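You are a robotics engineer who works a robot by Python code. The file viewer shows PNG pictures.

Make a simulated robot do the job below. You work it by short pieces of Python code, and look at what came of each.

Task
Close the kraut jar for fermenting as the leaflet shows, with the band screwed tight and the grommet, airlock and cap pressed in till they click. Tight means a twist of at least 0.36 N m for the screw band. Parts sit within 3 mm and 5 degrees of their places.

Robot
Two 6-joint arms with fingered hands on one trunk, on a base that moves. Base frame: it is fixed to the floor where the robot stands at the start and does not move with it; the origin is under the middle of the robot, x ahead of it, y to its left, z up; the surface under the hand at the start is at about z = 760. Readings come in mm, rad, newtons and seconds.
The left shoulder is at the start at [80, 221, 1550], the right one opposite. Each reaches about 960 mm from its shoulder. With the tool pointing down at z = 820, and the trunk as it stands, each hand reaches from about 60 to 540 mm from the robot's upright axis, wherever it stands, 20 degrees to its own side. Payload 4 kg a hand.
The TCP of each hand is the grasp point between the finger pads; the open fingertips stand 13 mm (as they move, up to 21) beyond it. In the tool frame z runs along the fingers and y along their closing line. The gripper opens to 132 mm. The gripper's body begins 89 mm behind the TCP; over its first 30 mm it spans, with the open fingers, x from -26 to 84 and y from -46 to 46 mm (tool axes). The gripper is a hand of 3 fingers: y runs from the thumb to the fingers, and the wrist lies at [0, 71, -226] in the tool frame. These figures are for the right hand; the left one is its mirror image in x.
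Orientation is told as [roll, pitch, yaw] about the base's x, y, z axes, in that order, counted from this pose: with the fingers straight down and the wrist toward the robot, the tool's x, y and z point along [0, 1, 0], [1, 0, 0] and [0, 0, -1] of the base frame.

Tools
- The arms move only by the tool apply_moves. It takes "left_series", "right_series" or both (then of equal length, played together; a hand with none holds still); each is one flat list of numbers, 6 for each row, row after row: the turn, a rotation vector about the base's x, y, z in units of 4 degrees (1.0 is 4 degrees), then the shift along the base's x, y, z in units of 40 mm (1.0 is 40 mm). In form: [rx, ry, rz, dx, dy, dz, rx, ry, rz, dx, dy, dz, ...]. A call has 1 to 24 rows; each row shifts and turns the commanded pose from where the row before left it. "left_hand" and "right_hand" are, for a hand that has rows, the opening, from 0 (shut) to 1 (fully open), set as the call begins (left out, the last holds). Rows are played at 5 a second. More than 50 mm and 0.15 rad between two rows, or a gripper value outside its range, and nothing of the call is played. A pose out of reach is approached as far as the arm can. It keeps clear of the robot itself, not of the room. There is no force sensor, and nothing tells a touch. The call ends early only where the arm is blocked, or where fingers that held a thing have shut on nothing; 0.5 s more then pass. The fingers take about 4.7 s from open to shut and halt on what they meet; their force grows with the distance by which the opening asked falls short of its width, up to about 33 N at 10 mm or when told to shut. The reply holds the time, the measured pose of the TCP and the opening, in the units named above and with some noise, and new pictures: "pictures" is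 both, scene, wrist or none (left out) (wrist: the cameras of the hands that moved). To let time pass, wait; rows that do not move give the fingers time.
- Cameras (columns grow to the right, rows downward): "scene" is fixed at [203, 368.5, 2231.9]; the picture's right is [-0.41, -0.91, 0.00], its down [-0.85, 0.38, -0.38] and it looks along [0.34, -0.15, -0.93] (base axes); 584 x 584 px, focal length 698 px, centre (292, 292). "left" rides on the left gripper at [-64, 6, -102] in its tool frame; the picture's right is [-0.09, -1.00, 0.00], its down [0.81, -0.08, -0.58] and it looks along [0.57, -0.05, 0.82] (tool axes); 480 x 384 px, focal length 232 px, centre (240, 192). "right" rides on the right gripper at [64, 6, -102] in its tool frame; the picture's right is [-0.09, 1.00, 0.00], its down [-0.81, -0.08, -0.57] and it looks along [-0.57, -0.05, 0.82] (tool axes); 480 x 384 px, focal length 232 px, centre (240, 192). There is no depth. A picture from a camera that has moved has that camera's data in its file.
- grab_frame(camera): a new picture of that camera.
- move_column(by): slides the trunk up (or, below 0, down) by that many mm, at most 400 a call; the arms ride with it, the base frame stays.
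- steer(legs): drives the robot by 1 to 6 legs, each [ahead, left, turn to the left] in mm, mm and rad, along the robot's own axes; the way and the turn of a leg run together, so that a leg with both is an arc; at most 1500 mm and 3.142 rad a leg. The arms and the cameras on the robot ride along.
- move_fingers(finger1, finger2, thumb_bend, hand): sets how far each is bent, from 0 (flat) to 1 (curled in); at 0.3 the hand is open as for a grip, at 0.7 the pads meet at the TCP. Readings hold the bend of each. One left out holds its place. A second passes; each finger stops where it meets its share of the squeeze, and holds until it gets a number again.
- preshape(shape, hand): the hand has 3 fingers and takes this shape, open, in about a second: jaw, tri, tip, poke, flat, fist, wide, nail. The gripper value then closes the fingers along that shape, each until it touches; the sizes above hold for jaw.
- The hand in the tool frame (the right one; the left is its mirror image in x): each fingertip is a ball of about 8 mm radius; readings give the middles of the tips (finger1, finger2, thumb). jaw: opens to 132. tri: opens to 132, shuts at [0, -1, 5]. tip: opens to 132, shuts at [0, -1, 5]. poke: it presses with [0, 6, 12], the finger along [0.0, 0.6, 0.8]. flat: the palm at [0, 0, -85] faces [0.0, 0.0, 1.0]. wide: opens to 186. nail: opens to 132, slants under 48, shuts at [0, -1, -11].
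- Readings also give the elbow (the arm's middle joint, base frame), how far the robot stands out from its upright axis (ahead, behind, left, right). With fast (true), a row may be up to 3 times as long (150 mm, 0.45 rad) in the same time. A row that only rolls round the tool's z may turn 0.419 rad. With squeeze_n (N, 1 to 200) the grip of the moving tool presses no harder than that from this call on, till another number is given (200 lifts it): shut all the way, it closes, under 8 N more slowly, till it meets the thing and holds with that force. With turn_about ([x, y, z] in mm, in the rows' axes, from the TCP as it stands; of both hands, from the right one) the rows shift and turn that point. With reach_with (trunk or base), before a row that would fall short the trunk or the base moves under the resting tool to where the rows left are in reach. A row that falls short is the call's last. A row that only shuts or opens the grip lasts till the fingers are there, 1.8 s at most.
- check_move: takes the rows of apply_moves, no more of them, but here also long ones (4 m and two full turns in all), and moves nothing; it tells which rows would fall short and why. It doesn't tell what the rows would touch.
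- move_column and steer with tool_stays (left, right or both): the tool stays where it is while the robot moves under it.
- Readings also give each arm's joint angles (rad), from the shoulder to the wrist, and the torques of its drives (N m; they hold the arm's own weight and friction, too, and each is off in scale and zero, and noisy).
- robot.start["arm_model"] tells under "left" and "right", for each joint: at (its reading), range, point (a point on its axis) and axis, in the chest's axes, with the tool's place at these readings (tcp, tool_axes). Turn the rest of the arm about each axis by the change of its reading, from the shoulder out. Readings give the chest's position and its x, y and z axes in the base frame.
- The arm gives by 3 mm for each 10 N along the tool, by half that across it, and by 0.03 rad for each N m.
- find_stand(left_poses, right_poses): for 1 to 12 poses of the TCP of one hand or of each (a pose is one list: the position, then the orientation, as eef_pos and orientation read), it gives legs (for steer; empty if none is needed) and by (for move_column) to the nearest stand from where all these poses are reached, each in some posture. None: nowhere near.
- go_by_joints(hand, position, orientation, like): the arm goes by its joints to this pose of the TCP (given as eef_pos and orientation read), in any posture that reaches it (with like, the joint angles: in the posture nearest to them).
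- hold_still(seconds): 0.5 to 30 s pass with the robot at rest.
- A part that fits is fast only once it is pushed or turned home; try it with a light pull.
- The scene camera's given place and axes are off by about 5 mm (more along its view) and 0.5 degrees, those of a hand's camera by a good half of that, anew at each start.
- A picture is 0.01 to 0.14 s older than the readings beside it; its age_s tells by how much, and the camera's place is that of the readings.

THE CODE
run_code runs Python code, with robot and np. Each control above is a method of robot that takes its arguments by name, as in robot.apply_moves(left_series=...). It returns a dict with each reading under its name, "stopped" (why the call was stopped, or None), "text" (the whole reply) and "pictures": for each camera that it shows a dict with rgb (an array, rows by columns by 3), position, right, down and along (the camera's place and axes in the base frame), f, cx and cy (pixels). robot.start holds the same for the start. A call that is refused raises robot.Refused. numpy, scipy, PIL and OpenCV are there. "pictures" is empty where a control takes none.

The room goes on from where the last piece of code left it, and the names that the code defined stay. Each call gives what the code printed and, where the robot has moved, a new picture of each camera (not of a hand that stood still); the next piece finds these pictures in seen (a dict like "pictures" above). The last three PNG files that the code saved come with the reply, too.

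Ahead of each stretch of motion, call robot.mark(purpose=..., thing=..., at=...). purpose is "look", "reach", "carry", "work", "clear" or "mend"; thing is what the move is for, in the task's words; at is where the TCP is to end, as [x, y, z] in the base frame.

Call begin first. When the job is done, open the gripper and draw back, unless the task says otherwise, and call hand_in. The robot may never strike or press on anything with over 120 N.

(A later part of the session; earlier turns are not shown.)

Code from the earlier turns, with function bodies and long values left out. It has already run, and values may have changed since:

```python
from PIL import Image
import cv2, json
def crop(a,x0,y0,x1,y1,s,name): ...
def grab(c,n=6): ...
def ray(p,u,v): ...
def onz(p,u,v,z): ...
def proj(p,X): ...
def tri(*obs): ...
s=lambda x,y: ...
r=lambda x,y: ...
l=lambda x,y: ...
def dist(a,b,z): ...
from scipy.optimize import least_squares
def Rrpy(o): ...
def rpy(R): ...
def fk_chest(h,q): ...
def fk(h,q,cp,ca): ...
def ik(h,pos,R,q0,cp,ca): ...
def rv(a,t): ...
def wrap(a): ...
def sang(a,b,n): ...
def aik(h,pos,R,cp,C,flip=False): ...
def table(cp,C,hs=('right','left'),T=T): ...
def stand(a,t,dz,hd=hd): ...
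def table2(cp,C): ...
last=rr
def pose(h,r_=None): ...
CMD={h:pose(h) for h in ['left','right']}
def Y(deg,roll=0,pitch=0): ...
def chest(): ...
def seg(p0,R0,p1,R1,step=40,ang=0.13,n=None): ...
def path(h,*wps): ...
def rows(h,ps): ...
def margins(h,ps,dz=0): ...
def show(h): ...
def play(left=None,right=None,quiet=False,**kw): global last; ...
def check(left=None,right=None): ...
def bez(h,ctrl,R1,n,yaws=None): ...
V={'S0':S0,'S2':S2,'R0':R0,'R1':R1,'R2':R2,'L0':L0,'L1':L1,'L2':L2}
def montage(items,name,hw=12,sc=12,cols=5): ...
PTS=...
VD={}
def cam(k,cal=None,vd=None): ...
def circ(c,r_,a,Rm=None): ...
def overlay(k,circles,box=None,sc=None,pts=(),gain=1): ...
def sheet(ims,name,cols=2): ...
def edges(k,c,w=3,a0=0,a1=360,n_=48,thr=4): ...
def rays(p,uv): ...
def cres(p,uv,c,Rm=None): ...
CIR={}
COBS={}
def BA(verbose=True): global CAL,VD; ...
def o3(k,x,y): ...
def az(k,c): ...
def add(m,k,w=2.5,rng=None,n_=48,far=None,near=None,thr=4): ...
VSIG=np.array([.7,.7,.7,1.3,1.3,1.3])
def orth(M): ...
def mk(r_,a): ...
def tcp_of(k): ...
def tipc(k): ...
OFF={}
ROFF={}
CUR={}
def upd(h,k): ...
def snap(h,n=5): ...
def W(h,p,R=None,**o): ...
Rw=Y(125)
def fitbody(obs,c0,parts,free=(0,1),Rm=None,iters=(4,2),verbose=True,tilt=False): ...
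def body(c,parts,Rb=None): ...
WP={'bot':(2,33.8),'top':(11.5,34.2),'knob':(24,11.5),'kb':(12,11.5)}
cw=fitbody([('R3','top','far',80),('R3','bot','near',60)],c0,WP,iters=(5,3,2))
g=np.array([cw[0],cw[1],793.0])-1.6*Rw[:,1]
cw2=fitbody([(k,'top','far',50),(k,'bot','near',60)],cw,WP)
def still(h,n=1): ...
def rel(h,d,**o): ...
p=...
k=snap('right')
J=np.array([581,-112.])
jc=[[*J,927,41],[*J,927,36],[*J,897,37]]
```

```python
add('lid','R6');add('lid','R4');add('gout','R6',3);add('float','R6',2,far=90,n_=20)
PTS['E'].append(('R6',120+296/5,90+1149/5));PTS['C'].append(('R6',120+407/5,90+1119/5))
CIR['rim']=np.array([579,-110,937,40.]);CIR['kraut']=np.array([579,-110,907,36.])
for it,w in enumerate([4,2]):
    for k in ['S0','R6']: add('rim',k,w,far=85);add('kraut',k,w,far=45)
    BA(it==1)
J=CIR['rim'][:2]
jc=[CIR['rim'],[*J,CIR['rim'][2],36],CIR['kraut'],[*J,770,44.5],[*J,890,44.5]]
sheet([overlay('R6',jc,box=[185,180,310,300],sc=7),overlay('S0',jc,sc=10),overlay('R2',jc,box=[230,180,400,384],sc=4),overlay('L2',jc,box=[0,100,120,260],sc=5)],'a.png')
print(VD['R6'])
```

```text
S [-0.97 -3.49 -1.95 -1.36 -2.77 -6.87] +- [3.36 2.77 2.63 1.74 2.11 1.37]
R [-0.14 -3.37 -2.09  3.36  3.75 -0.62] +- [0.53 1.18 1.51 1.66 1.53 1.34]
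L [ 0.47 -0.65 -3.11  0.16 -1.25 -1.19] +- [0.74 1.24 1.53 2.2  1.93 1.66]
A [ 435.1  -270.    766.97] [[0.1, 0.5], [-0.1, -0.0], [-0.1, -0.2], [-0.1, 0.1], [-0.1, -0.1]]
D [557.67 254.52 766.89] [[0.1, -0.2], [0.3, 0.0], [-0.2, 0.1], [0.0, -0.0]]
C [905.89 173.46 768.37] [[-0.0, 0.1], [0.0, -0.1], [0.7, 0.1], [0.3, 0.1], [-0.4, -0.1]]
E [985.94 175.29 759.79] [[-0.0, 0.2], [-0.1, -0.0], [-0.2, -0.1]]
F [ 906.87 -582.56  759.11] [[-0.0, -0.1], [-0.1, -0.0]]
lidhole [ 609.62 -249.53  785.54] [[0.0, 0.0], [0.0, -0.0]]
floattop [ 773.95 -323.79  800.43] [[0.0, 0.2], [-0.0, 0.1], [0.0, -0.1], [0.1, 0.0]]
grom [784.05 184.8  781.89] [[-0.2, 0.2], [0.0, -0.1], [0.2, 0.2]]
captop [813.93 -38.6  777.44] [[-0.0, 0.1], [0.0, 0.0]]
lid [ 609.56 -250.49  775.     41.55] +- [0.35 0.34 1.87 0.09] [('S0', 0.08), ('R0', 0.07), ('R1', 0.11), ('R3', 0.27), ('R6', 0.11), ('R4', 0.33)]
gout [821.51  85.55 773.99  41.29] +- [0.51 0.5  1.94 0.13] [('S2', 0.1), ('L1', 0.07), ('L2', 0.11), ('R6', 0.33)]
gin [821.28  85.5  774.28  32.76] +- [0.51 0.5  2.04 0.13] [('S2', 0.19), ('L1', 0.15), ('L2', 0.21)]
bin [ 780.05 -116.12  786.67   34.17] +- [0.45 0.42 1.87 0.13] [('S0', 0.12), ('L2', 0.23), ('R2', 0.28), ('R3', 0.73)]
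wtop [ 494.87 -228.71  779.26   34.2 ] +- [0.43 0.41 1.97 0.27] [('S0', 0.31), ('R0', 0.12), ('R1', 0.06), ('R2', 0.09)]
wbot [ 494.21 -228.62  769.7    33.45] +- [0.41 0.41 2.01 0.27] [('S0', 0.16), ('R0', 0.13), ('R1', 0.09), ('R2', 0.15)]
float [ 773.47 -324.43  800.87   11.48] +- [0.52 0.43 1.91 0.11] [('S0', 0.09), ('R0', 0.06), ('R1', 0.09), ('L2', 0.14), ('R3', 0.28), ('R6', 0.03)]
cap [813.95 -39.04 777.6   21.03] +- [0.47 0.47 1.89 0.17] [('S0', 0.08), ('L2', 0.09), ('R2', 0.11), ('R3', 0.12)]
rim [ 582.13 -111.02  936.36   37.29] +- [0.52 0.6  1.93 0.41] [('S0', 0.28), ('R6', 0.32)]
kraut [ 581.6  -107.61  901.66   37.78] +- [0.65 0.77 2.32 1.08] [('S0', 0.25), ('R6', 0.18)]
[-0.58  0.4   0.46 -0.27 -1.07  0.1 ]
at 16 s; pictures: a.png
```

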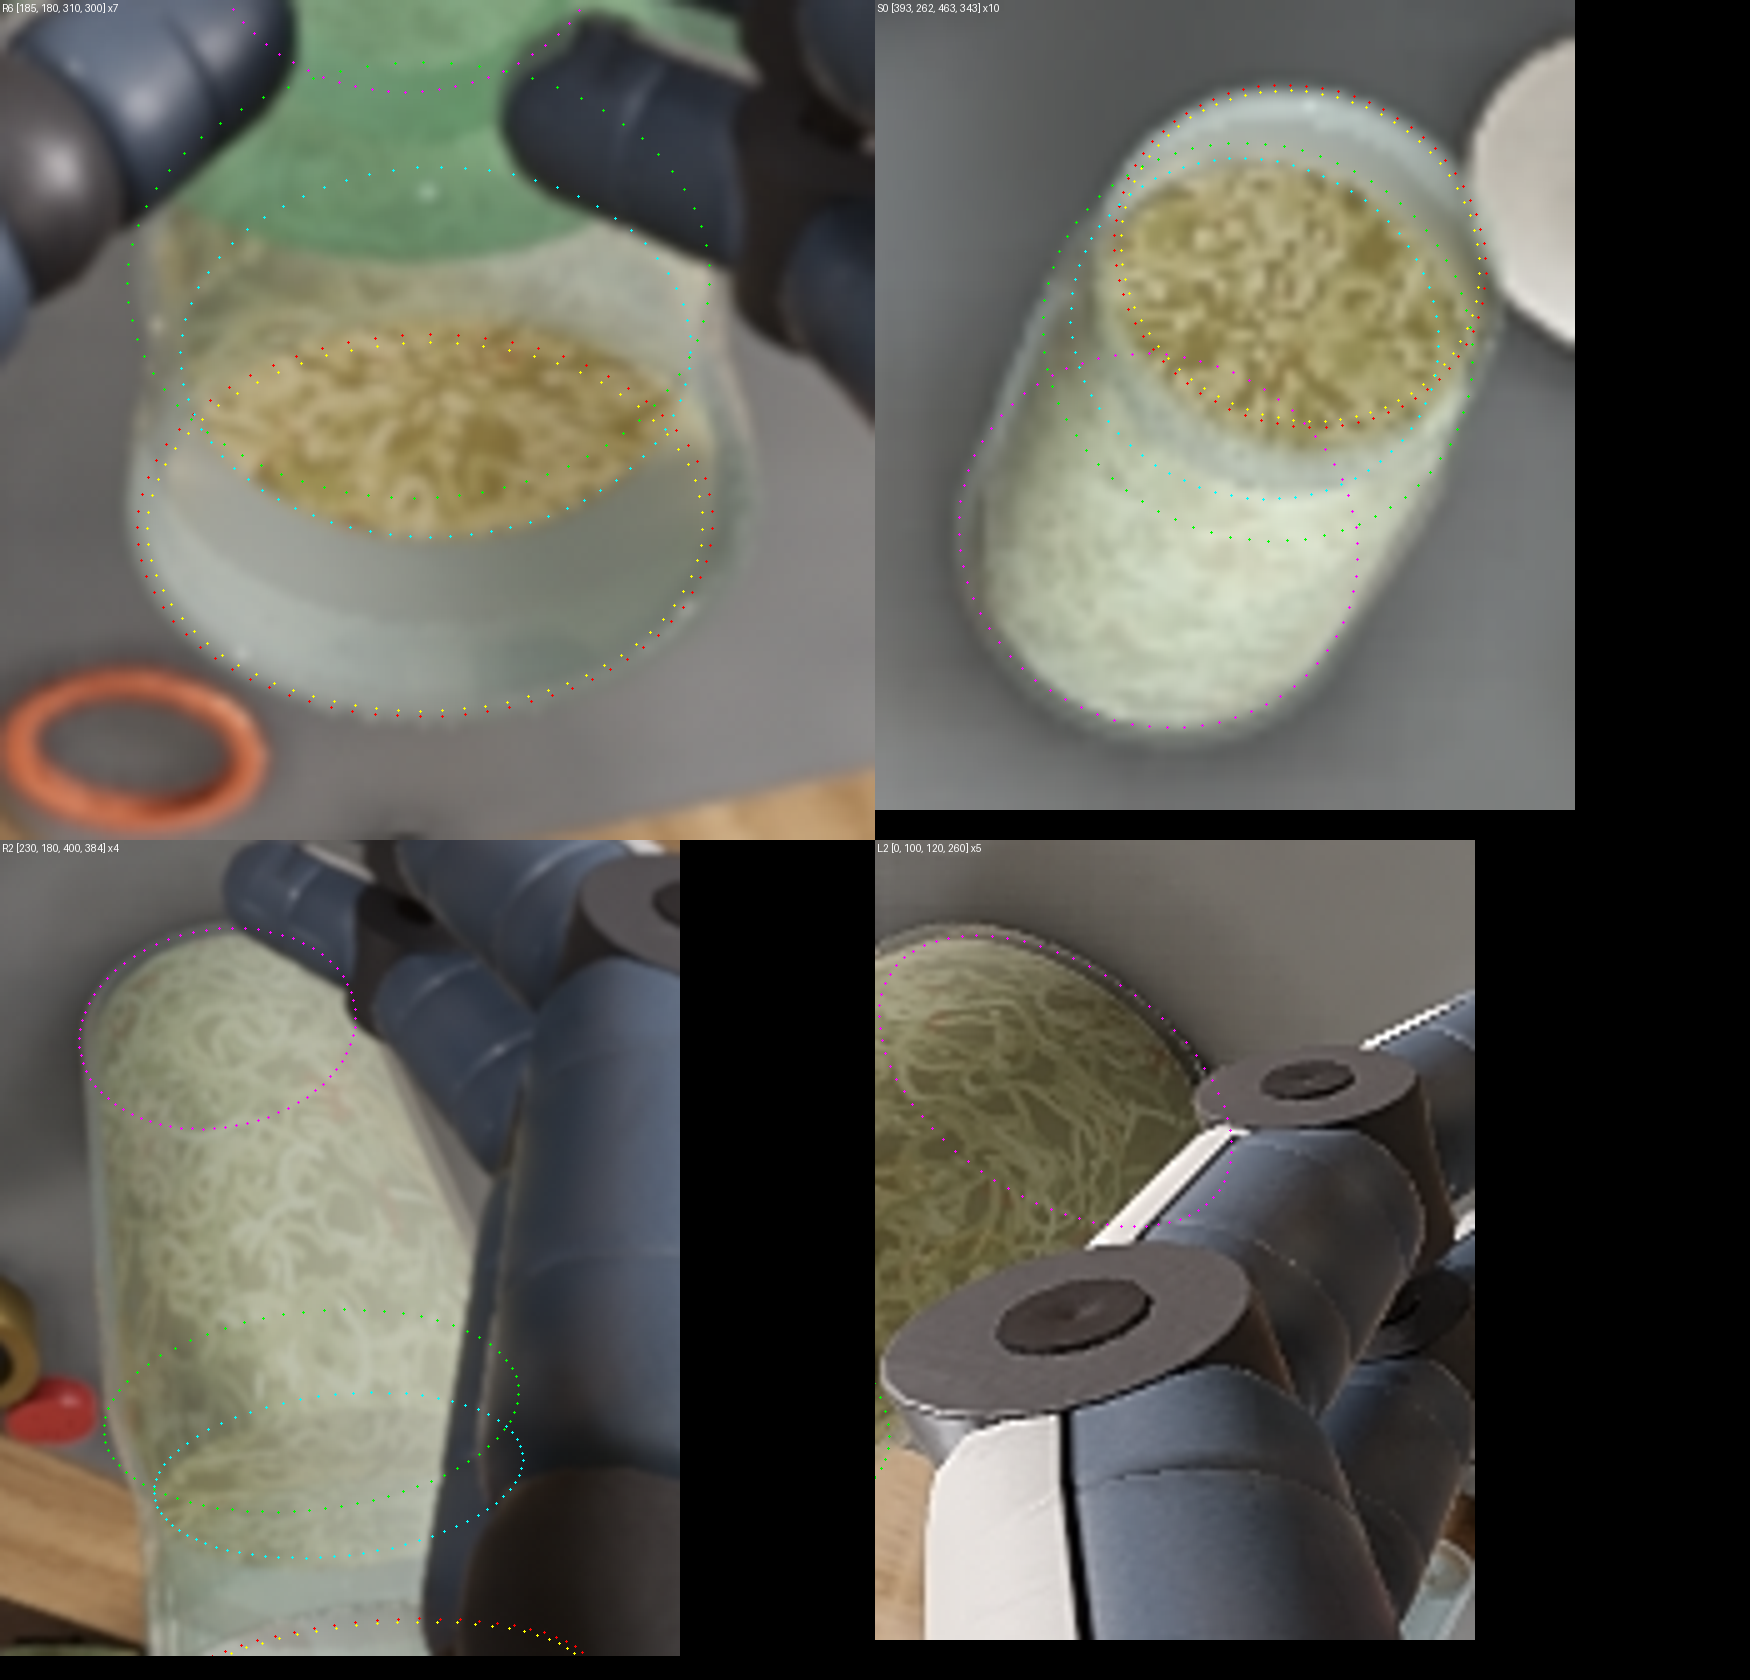

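```python
del COBS['rim'],COBS['kraut'];BA(False)
def enh(k,box,sc,lo=None,hi=None):
    a=V[k]['rgb'][box[1]:box[3],box[0]:box[2]].astype(np.float32);a=cv2.resize(a,None,fx=sc,fy=sc,interpolation=cv2.INTER_CUBIC)
    b=cv2.GaussianBlur(a,(0,0),sc*2.5);return Image.fromarray(np.clip(128+(b-128)*.6+(a-b)*5,0,255).astype(np.uint8))
sheet([enh('R6',[190,195,305,295],8),enh('S0',[393,262,463,343],10),enh('R2',[240,290,350,384],8),enh('R3',[245,225,360,325],8)],'a.png')
```

```text
at 16 s; pictures: a.png
```

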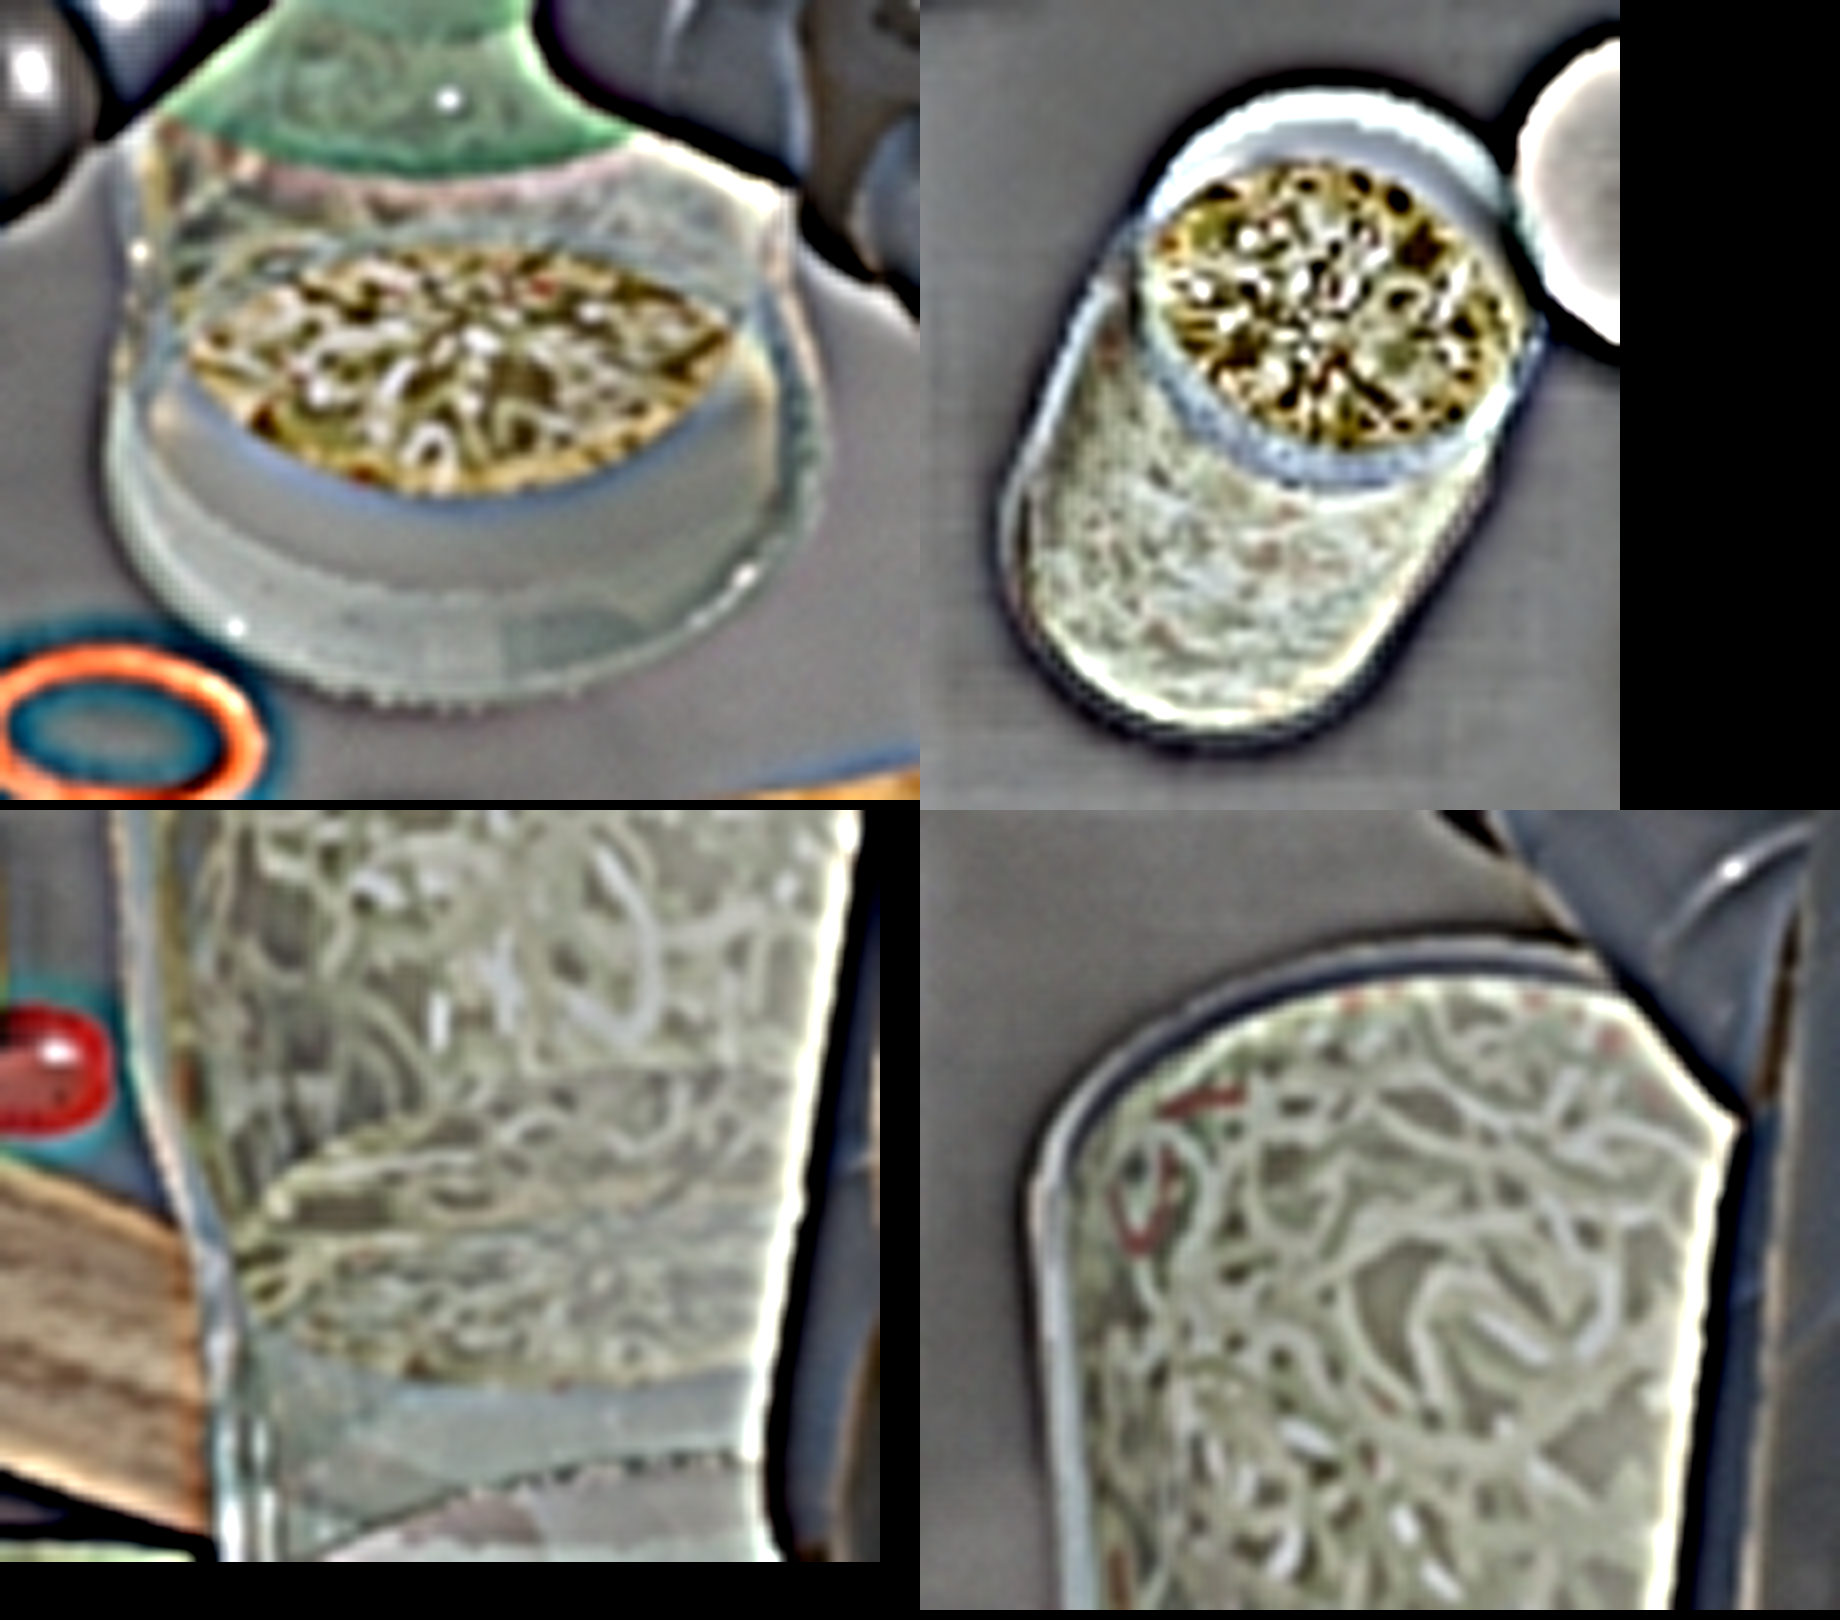

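```python
f6=lambda P:np.array(P)/8+[190,195];f0=lambda P:(np.array(P)-[920,0])/10+[393,262];f2=lambda P:(np.array(P)-[0,810])/8+[240,290]
print('kraut centre',tri((cam('R6'),*f6([460,318])),(cam('S0'),*f0([1305,330])),(cam('R2'),*f2([600,1268]))))
outer=[('R6',f6([[106,460],[117,530],[160,602],[250,668],[450,712],[600,688],[720,622],[790,550],[828,450]])),('S0',f0([[1150,205],[1200,132],[1320,85],[1420,104],[1490,162]]))]
inner=[('R6',f6([[195,345],[280,285],[370,255],[470,246],[600,262],[680,295],[735,333]])),('S0',f0([[1150,290],[1200,378],[1270,430],[1350,450],[1450,428],[1505,370]])),('R2',f2([[330,1550],[450,1503],[600,1470],[730,1462]]))]
kr=[('R6',f6([[195,365],[260,440],[350,483],[450,497],[570,483],[660,435],[735,355]])),('S0',f0([[1165,220],[1230,172],[1320,160],[1400,182],[1470,240]])),('R2',f2([[260,1325],[330,1355],[430,1380],[560,1386],[740,1366]]))]
def f(x): return np.concatenate([cres(cam(k),uv,np.r_[x[:2],z,r_]) for O,z,r_ in [(outer,x[2],x[3]),(inner,x[2],x[4]),(kr,x[5],x[6])] for k,uv in O])
s_=least_squares(f,[580,-110,933,40,36,903,38]);print(s_.x,s_.fun)
JX=s_.x.copy();J=JX[:2].copy()
p6,R6_=tcp_of('R6')
cw6,Rb=fitbody([('R6','top','far',30),('R6','bot','near',60),('R6','top',85,15),('R6','top',-75,8)],p6+R6_@[0,2,27],WP,free=(0,1,2),tilt=False),None
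print('in tool',R6_.T@(cw6-p6))
jc=[[*J,JX[2],JX[3]],[*J,JX[2],JX[4]],[*J,JX[5],JX[6]],[*J,769,45]]
sheet([overlay('R6',jc+body(cw6,WP),sc=6),overlay('R3',jc[3:],sc=6)],'a.png')
```

```text
kraut centre (array([ 580.74, -107.78,  905.73]), [array([0.6, 0.1]), array([ 0.1, -0.8]), array([ 0.8, -1.3])])
[ 580.55 -109.45  935.13   40.76   38.64  904.93   36.96] [-0.48 -0.28 -0.56 -0.77 -0.68 -0.09  1.06  1.   -0.57  0.46  0.66  0.46  0.26  0.72  0.42 -0.07 -0.15  0.09  0.06  0.27  0.35 -0.27 -0.05 -0.33 -0.56 -0.65
  0.08 -0.12 -0.17 -0.29  0.37  0.81  0.28  0.02 -0.   -0.45  0.01 -0.45  0.14  0.22  0.27 -0.11 -0.63 -0.6   0.49  0.37  0.28 -0.63]
fit [ 525.89 -197.61  948.9 ] axis [0. 0.] [('R6', 'top', 10, 0.07, 0.08), ('R6', 'bot', 20, -0.16, 0.55), ('R6', 'top', 8, -0.0, 0.1), ('R6', 'top', 4, 0.71, 0.85)]
in tool [ 1.    2.63 25.54]
at 16 s; pictures: a.png
```

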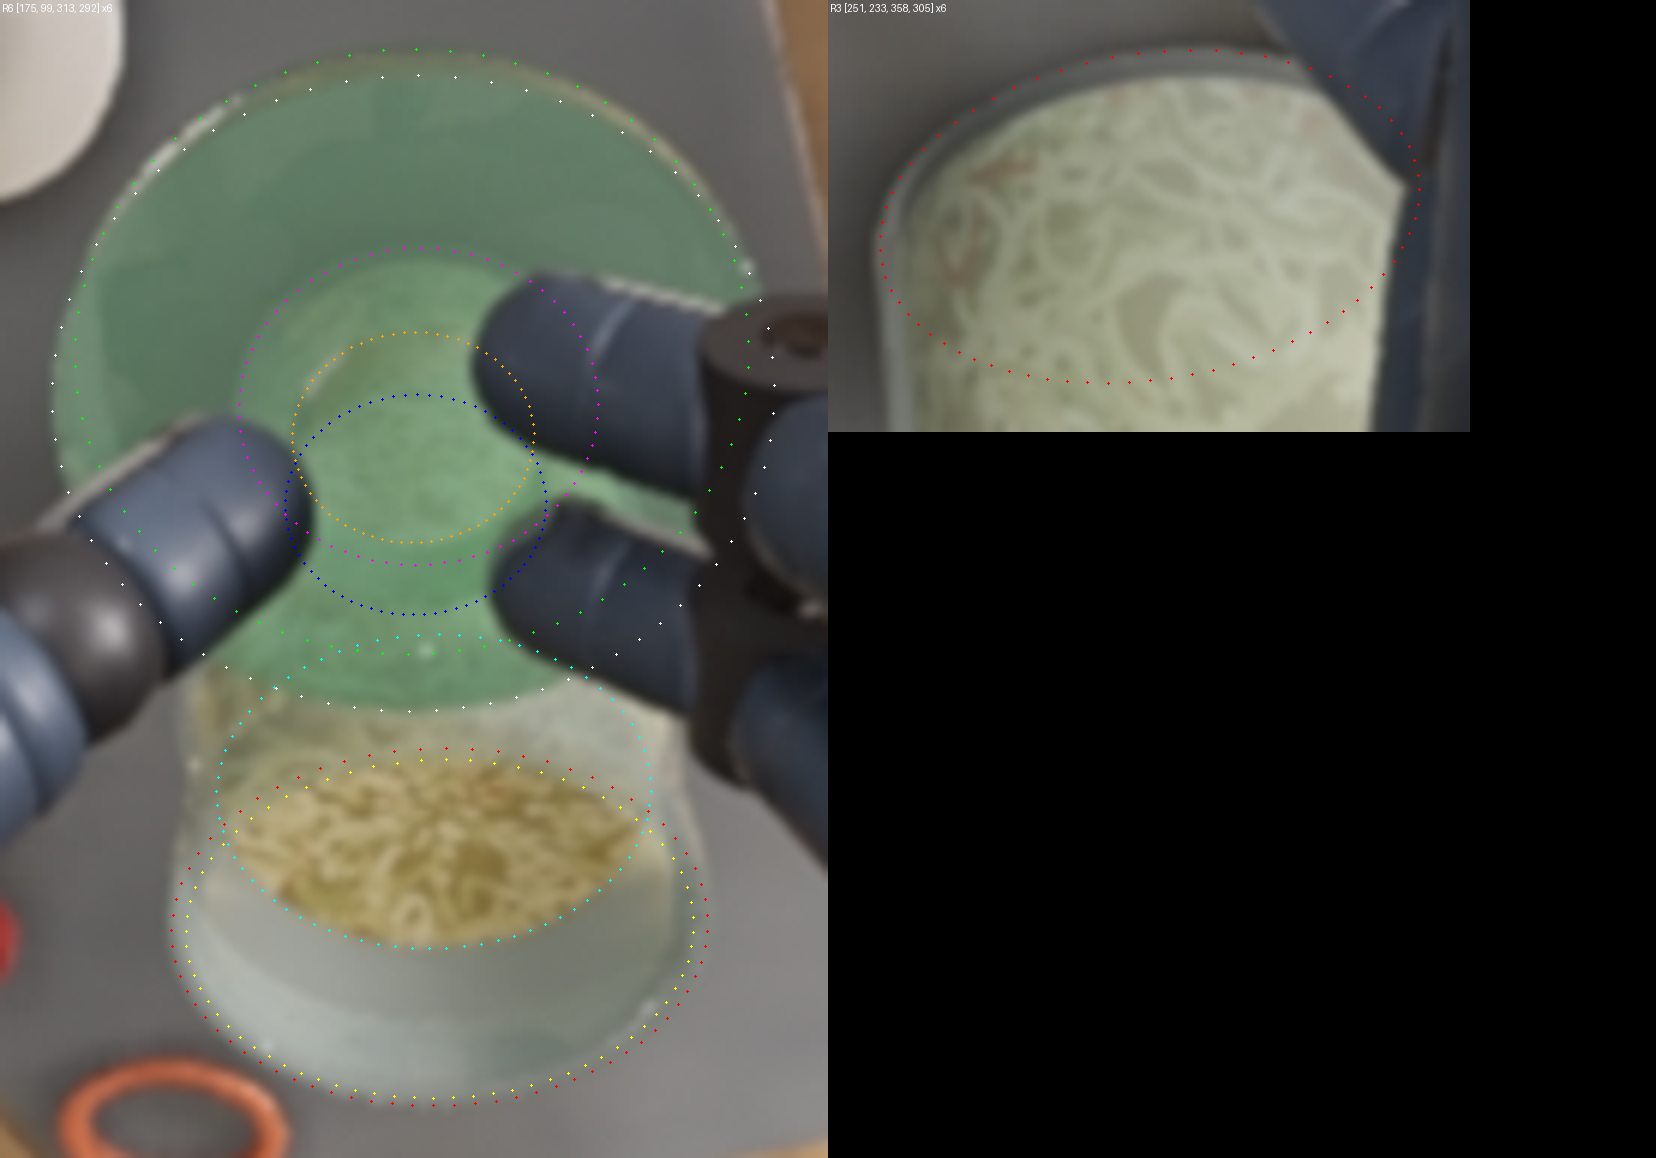

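```python
def intool(k,u,v,x):
    c=cam(k);p,R=tcp_of(k);o=R.T@(c['position']-p);d=R.T@ray(c,u,v);return o+d*(x-o[0])/d[0]
for k,uv,x in [('R6',(310,155.5),21),('R6',(373,193),23),('R6',(186,205),0),('R6',(108,236),12),('R2',(343,154),21),('R2',(406,197),23),('R0',(406,155),21),('R0',(434,206),23)]: print(k,uv,intool(k,*uv,x))
def relocate(k,names,extra=(),w=3,verbose=True):
    "refine the pose of view k on the known outlines"
    VD[k]=np.zeros(6)
    for ww in (w,1.5):
        E=[]
        for m in names:
            c=CIR[m] if isinstance(m,str) else m[0];a=az(k,c)+180;hf=(90 if m in('float','cap') else 180) if isinstance(m,str) else m[1]
            uv=edges(k,c,ww,a-hf,a+hf,40)
            if len(uv)>5:E.append((c,uv))
        def f(x):
            p=cam(k,None,{k:x});o=[x/VSIG]
            for c,uv in E:
                e=cres(p,uv,np.array(c[:4],float))/.3;o.append(np.sign(e)*np.sqrt(2*np.log1p(e*e/2))*min(1,np.sqrt(10/len(uv))))
            for X,uv in extra: o.append((proj(p,X)-uv)/.5)
            return np.concatenate(o)
        VD[k]=least_squares(f,VD[k]).x
    h='left' if k[0]=='L' else 'right';p,R=tcp_of(k)
    if CUR.get(h)==k: OFF[h]=p-CMD[h][0];ROFF[h]=R@CMD[h][1].T
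    if verbose: print('reloc',k,VD[k],'tcp',p,np.degrees(rpy(R)),'reading',pose(h,V[k]['rd'])[0]-p,[round(float(np.median(abs(cres(cam(k),uv,np.array(c[:4],float))))),2) for c,uv in E])
    return p,R
hw=R6_.T@(cw6-p6);Rj=Y(150)
OFF['right']=p6-CMD['right'][0]
play(right=path('right',W('right',np.r_[J,944]-Rj@hw,Rj,step=28)))
k=snap('right');p,R=relocate(k,['lid','gout','float','cap'])
print('weight',p+R@hw)
sheet([overlay(k,jc[:3]+body(p+R@hw,WP)[:2],sc=7)],'a.png')
```

```text
R6 (310, 155.5) [ 21.    32.45 -10.62]
R6 (373, 193) [ 23.    43.55 -43.02]
R6 (186, 205) [  0.   -26.51 -11.51]
R6 (108, 236) [ 12.   -46.29 -42.35]
R2 (343, 154) [ 21.    46.04 -11.76]
R2 (406, 197) [ 23.    51.68 -46.16]
R0 (406, 155) [ 21.    68.93 -17.08]
R0 (434, 206) [ 23.    56.46 -51.02]
right t 17.2 pos [ 585.  -109.7  972. ] err [-1.11  1.21  3.01] rot err deg [-0.    0.04 -0.1 ] yaw 149.7 w 18.4 stopped None chest z 1549.7
   tips [[12.1, 15.4, 3.6], [-11.9, 16.2, 3.7], [0.2, -16.3, 3.6]] bend [0.66, 0.66, 0.65] q [-0.553, -0.026, 0.0, 1.778, -0.52, -1.279, -2.274] tau [0.86, 9.41, -0.21, 7.28, -0.43, 0.47, 0.28]
R7 est [ 583.84 -109.93  971.49] rpy [ -0.07  -0.07 149.79] off [-2.28  0.98  2.5 ] cam-tcp [-2.33 -0.46 -1.01]
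reloc R7 [-0.88  0.51  1.18 -0.5  -0.89  0.44] tcp [ 584.14 -109.79  970.35] [ -0.11  -0.05 149.82] reading [0.86 0.09 1.65] [0.06, 0.25, 0.7]
weight [ 581.38 -109.28  944.81]
at 17 s; pictures: scene, right, a.png
```

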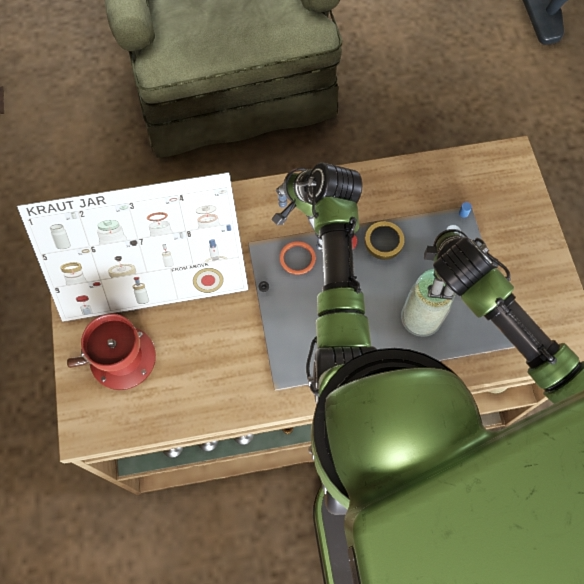

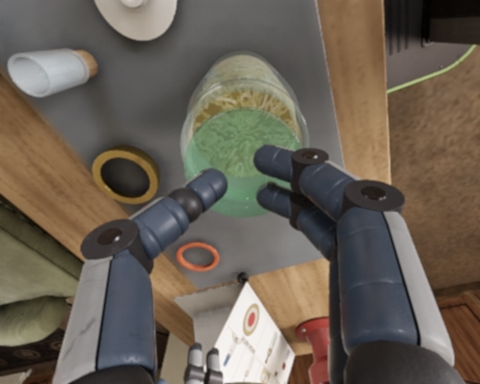

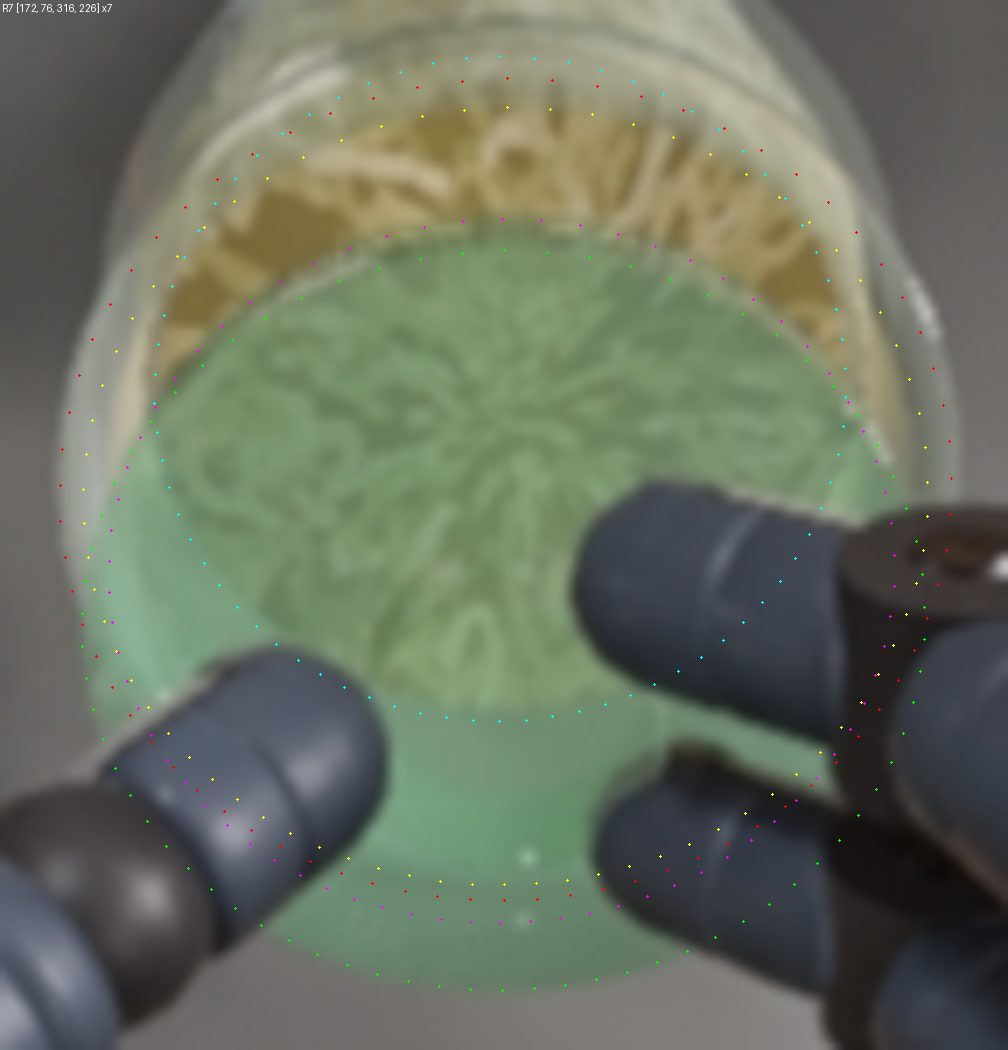

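```python
Rt=Rj@rv([1,0,0],np.radians(-1.5))
Jc=J+[-.3,.1]-0.4*Rj[:2,1]
play(right=path('right',W('right',np.r_[Jc,930]-Rj@hw,Rj,n=2),W('right',np.r_[Jc,905.5]-Rt@hw,Rt,n=4)))
k=snap('right');p,R=relocate(k,['lid','gout','bin'])
cwk=fitbody([(k,'top','far',30),(k,'bot','near',60),(k,'top',85,15)],p+R@hw,WP,free=(0,1,2))
print('weight',p+R@hw,R.T@(cwk-p))
sheet([overlay(k,jc[:3]+body(p+R@hw,WP)[:2],sc=6)],'a.png')
```

```text
right t 18.8 pos [ 583.2 -110.8  933.2] err [-2.72  0.65  3.6 ] rot err deg [-0.03  0.1  -0.22] yaw 149.8 w 18.7 stopped None chest z 1550.3
   tips [[11.6, 15.4, 5.3], [-11.9, 15.9, 5.0], [0.5, -14.6, 3.0]] bend [0.65, 0.65, 0.65] q [-0.539, -0.019, 0.0, 1.662, -0.513, -1.196, -2.238] tau [1.01, 8.52, -0.16, 5.27, -0.35, 0.29, 0.26]
R8 est [ 582.21 -111.09  932.75] rpy [  0.09  -1.58 149.76] off [-3.71  0.36  3.15] cam-tcp [-1.99 -0.59 -0.89]
reloc R8 [-1.15  0.74  0.98  0.15  0.02 -1.45] tcp [ 582.81 -111.12  931.89] [  0.07  -1.56 149.82] reading [0.39 0.32 1.31] [0.07, 0.28, 0.17]
fit [ 580.16 -109.71  905.51] axis [0. 0.] [('R8', 'top', 9, 0.03, 0.25), ('R8', 'bot', 17, -0.08, 0.78), ('R8', 'top', 5, -0.17, 0.37)]
weight [ 579.42 -110.34  906.43] [ 0.08  2.28 26.45]
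at 19 s; pictures: scene, right, a.png
```

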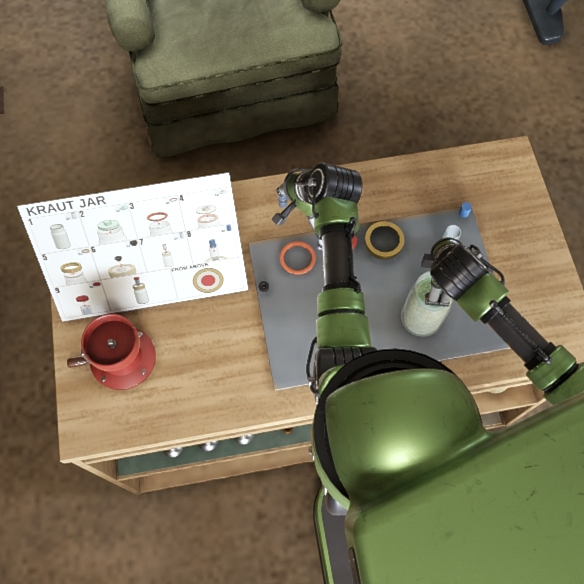

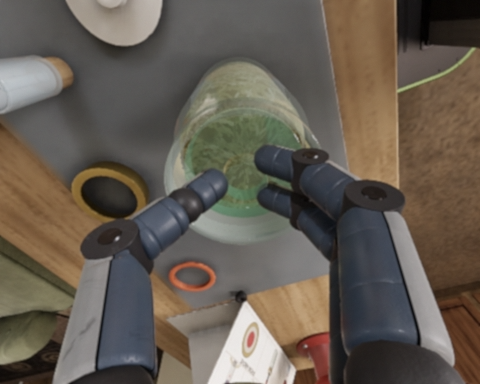

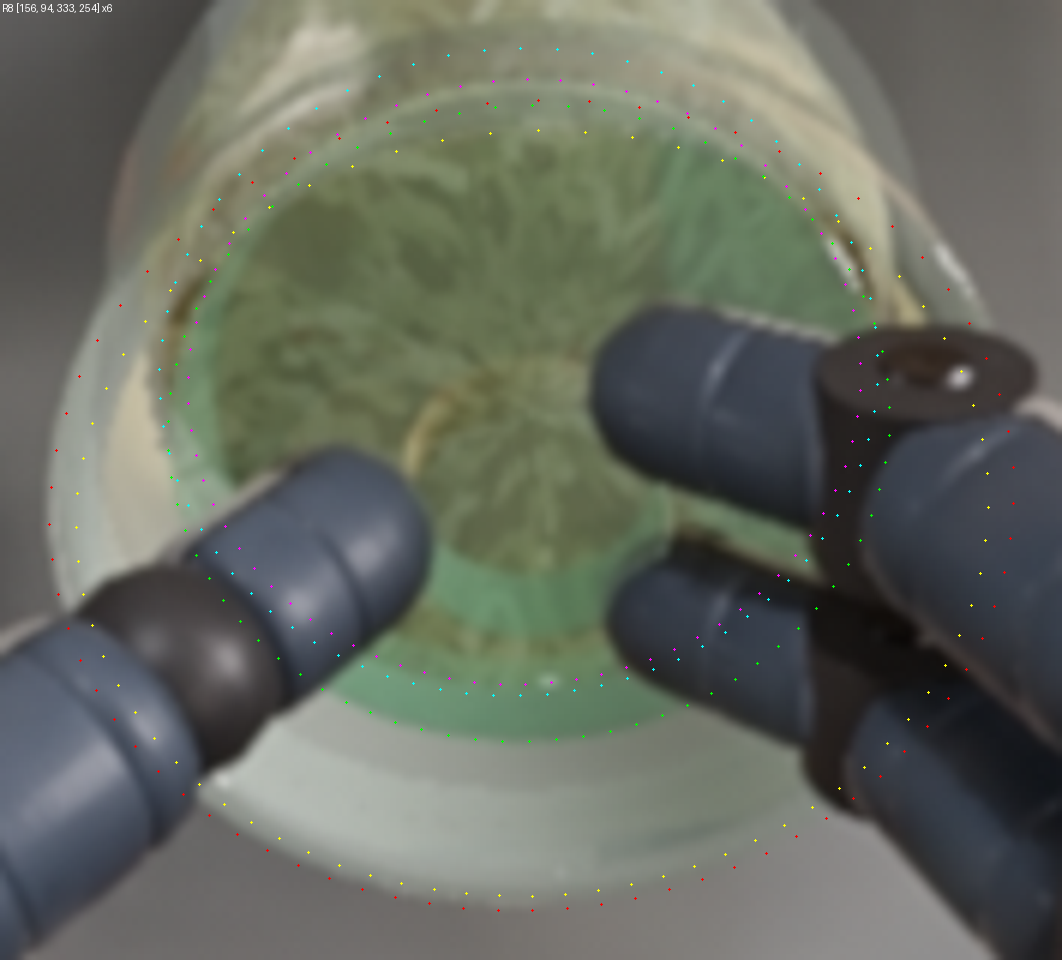

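```python
robot.mark(purpose='clear',thing='glass weight',at=[583,-111,985])
play(right=still('right',2)+rel('right',[0,0,52],n=3),right_hand=0.185)
k=snap('right');p,R=relocate(k,['lid','gout','bin'])
cwk=fitbody([(k,'top','far',50),(k,'bot','near',60),(k,'top',85,15)],np.r_[J,905],WP,free=(0,1,2))
sheet([overlay(k,jc[:3]+body(cwk,WP),sc=7)],'a.png')
```

```text
right t 20.7 pos [ 582.5 -109.8  981.1] err [-3.42  1.65 -0.5 ] rot err deg [-0.    0.15 -0.22] yaw 149.8 w 25.2 stopped None chest z 1549.1
   tips [[12.4, 20.8, 4.7], [-12.1, 19.5, 5.9], [0.0, -20.9, 3.6]] bend [0.63, 0.63, 0.62] q [-0.543, -0.014, 0.0, 1.798, -0.49, -1.323, -2.309] tau [1.12, 9.32, 0.17, 6.09, -0.31, 0.25, 0.21]
R9 est [ 582.51 -110.17  981.44] rpy [  0.1   -1.63 149.8 ] off [-3.4   1.28 -0.16] cam-tcp [ 0.03 -0.74  0.67]
reloc R9 [ 0.13  0.13  1.18  0.19  0.51 -0.03] tcp [ 582.79 -109.78  980.87] [  0.09  -1.68 149.85] reading [-0.29 -0.02  0.23] [0.1, 0.14, 0.14]
fit [ 580.32 -109.68  905.23] axis [0. 0.] [('R9', 'top', 13, 0.03, 0.06), ('R9', 'bot', 18, -0.01, 0.27), ('R9', 'top', 5, -0.76, 0.76)]
at 21 s; pictures: scene, right, a.png
```

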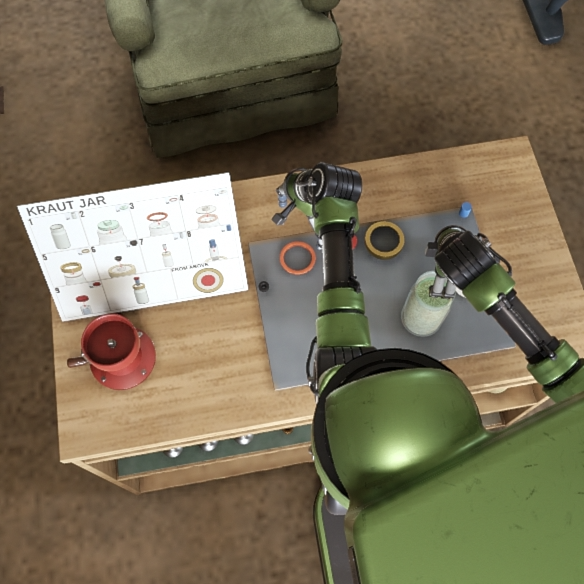

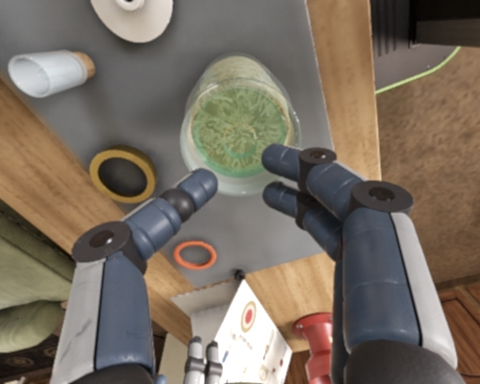

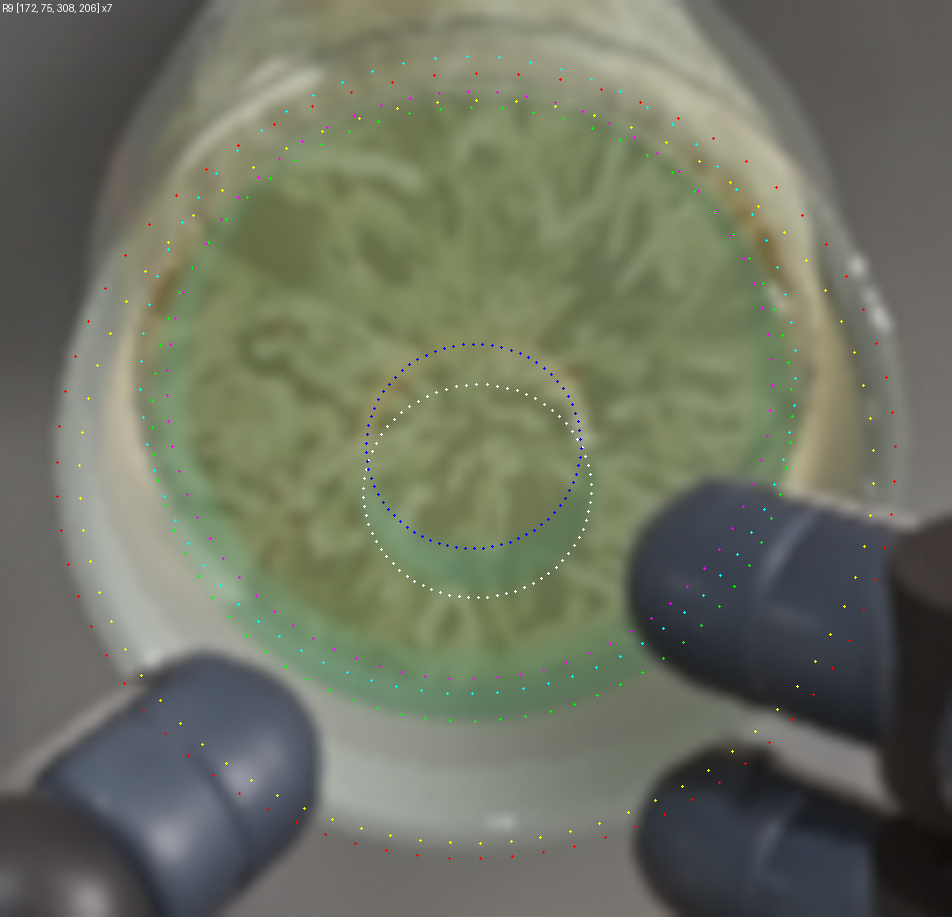

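```python
robot.mark(purpose='clear',thing='glass weight',at=[595,-335,1000])
upd('left','L2')
play(right=path('right',W('right',[595,-335,1000],Y(140),step=42)),left=path('left',W('left',[821,85,960],Y(-160),n=6)),right_hand=0.33)
def column(by,**kw):
    global last
    before={h:pose(h)[0] for h in CMD};z0=last['chest position'][2]
    last=robot.move_column(by=by,**kw);print('column',last['stopped'],last['chest position'],last['trunk travel left (down, up)'])
    for h in CMD:
        d=pose(h)[0]-before[h];print(h,d)
        if kw.get('tool_stays') not in (h,'both'): CMD[h]=(CMD[h][0]+[0,0,by],CMD[h][1])
robot.mark(purpose='reach',thing='gasket',at=[821,85,825])
column(-135)
kr=snap('right');k=snap('left');snap('scene')
sheet([overlay(k,[CIR['gout'],CIR['gin']]+tipc(k),sc=5)],'a.png')
sheet([overlay(k_,[CIR['gout'],CIR['gin']],sc=12) for k_ in ['R6','R8','R9','S2']],'b.png')
```

```text
left t 23.3 pos [820.9  83.1 960.2] err [-4.99 -0.22  3.96] rot err deg [ 0.04 -0.18 -0.06] yaw -160.0 w 105.4 stopped None chest z 1549.5
   tips [[-11.6, 60.4, 5.7], [12.4, 60.2, 5.2], [-0.1, -61.3, 4.4]] bend [0.38, 0.38, 0.38] q [-0.115, 0.363, 0.0, 1.243, -0.492, -1.089, -2.316] tau [1.69, 17.82, 0.43, 6.86, -0.22, 0.66, -0.17]
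right t 23.3 pos [ 591.4 -333.9 1002.3] err [-6.73  2.77  1.57] rot err deg [ 0.12  0.29 -0.17] yaw 140.0 w 44.7 stopped None chest z 1549.5
   tips [[12.5, 30.2, 4.9], [-12.3, 29.2, 5.4], [-0.1, -30.8, 4.3]] bend [0.57, 0.57, 0.56] q [0.021, 0.01, 0.0, 1.826, -0.293, -1.199, -2.693] tau [0.64, 10.4, -0.08, 6.18, -0.34, 0.42, 0.19]
column None [144.3, 46.6, 1414.7] [-668.0, 172.0]
left [   0.3    1.3 -134.4]
right [   0.     0.9 -134.5]
R10 est [ 591.28 -333.39  867.6 ] rpy [  0.    -0.06 140.03] off [-6.84  3.28  1.87] cam-tcp [-0.23 -0.78 -0.41]
L3 est [821.34  84.6  825.54] rpy [   0.04    0.07 -160.03] off [-4.55  1.28  4.31] cam-tcp [ 0.29  0.39 -0.51]
at 26 s; pictures: scene, right, left, a.png, b.png
```

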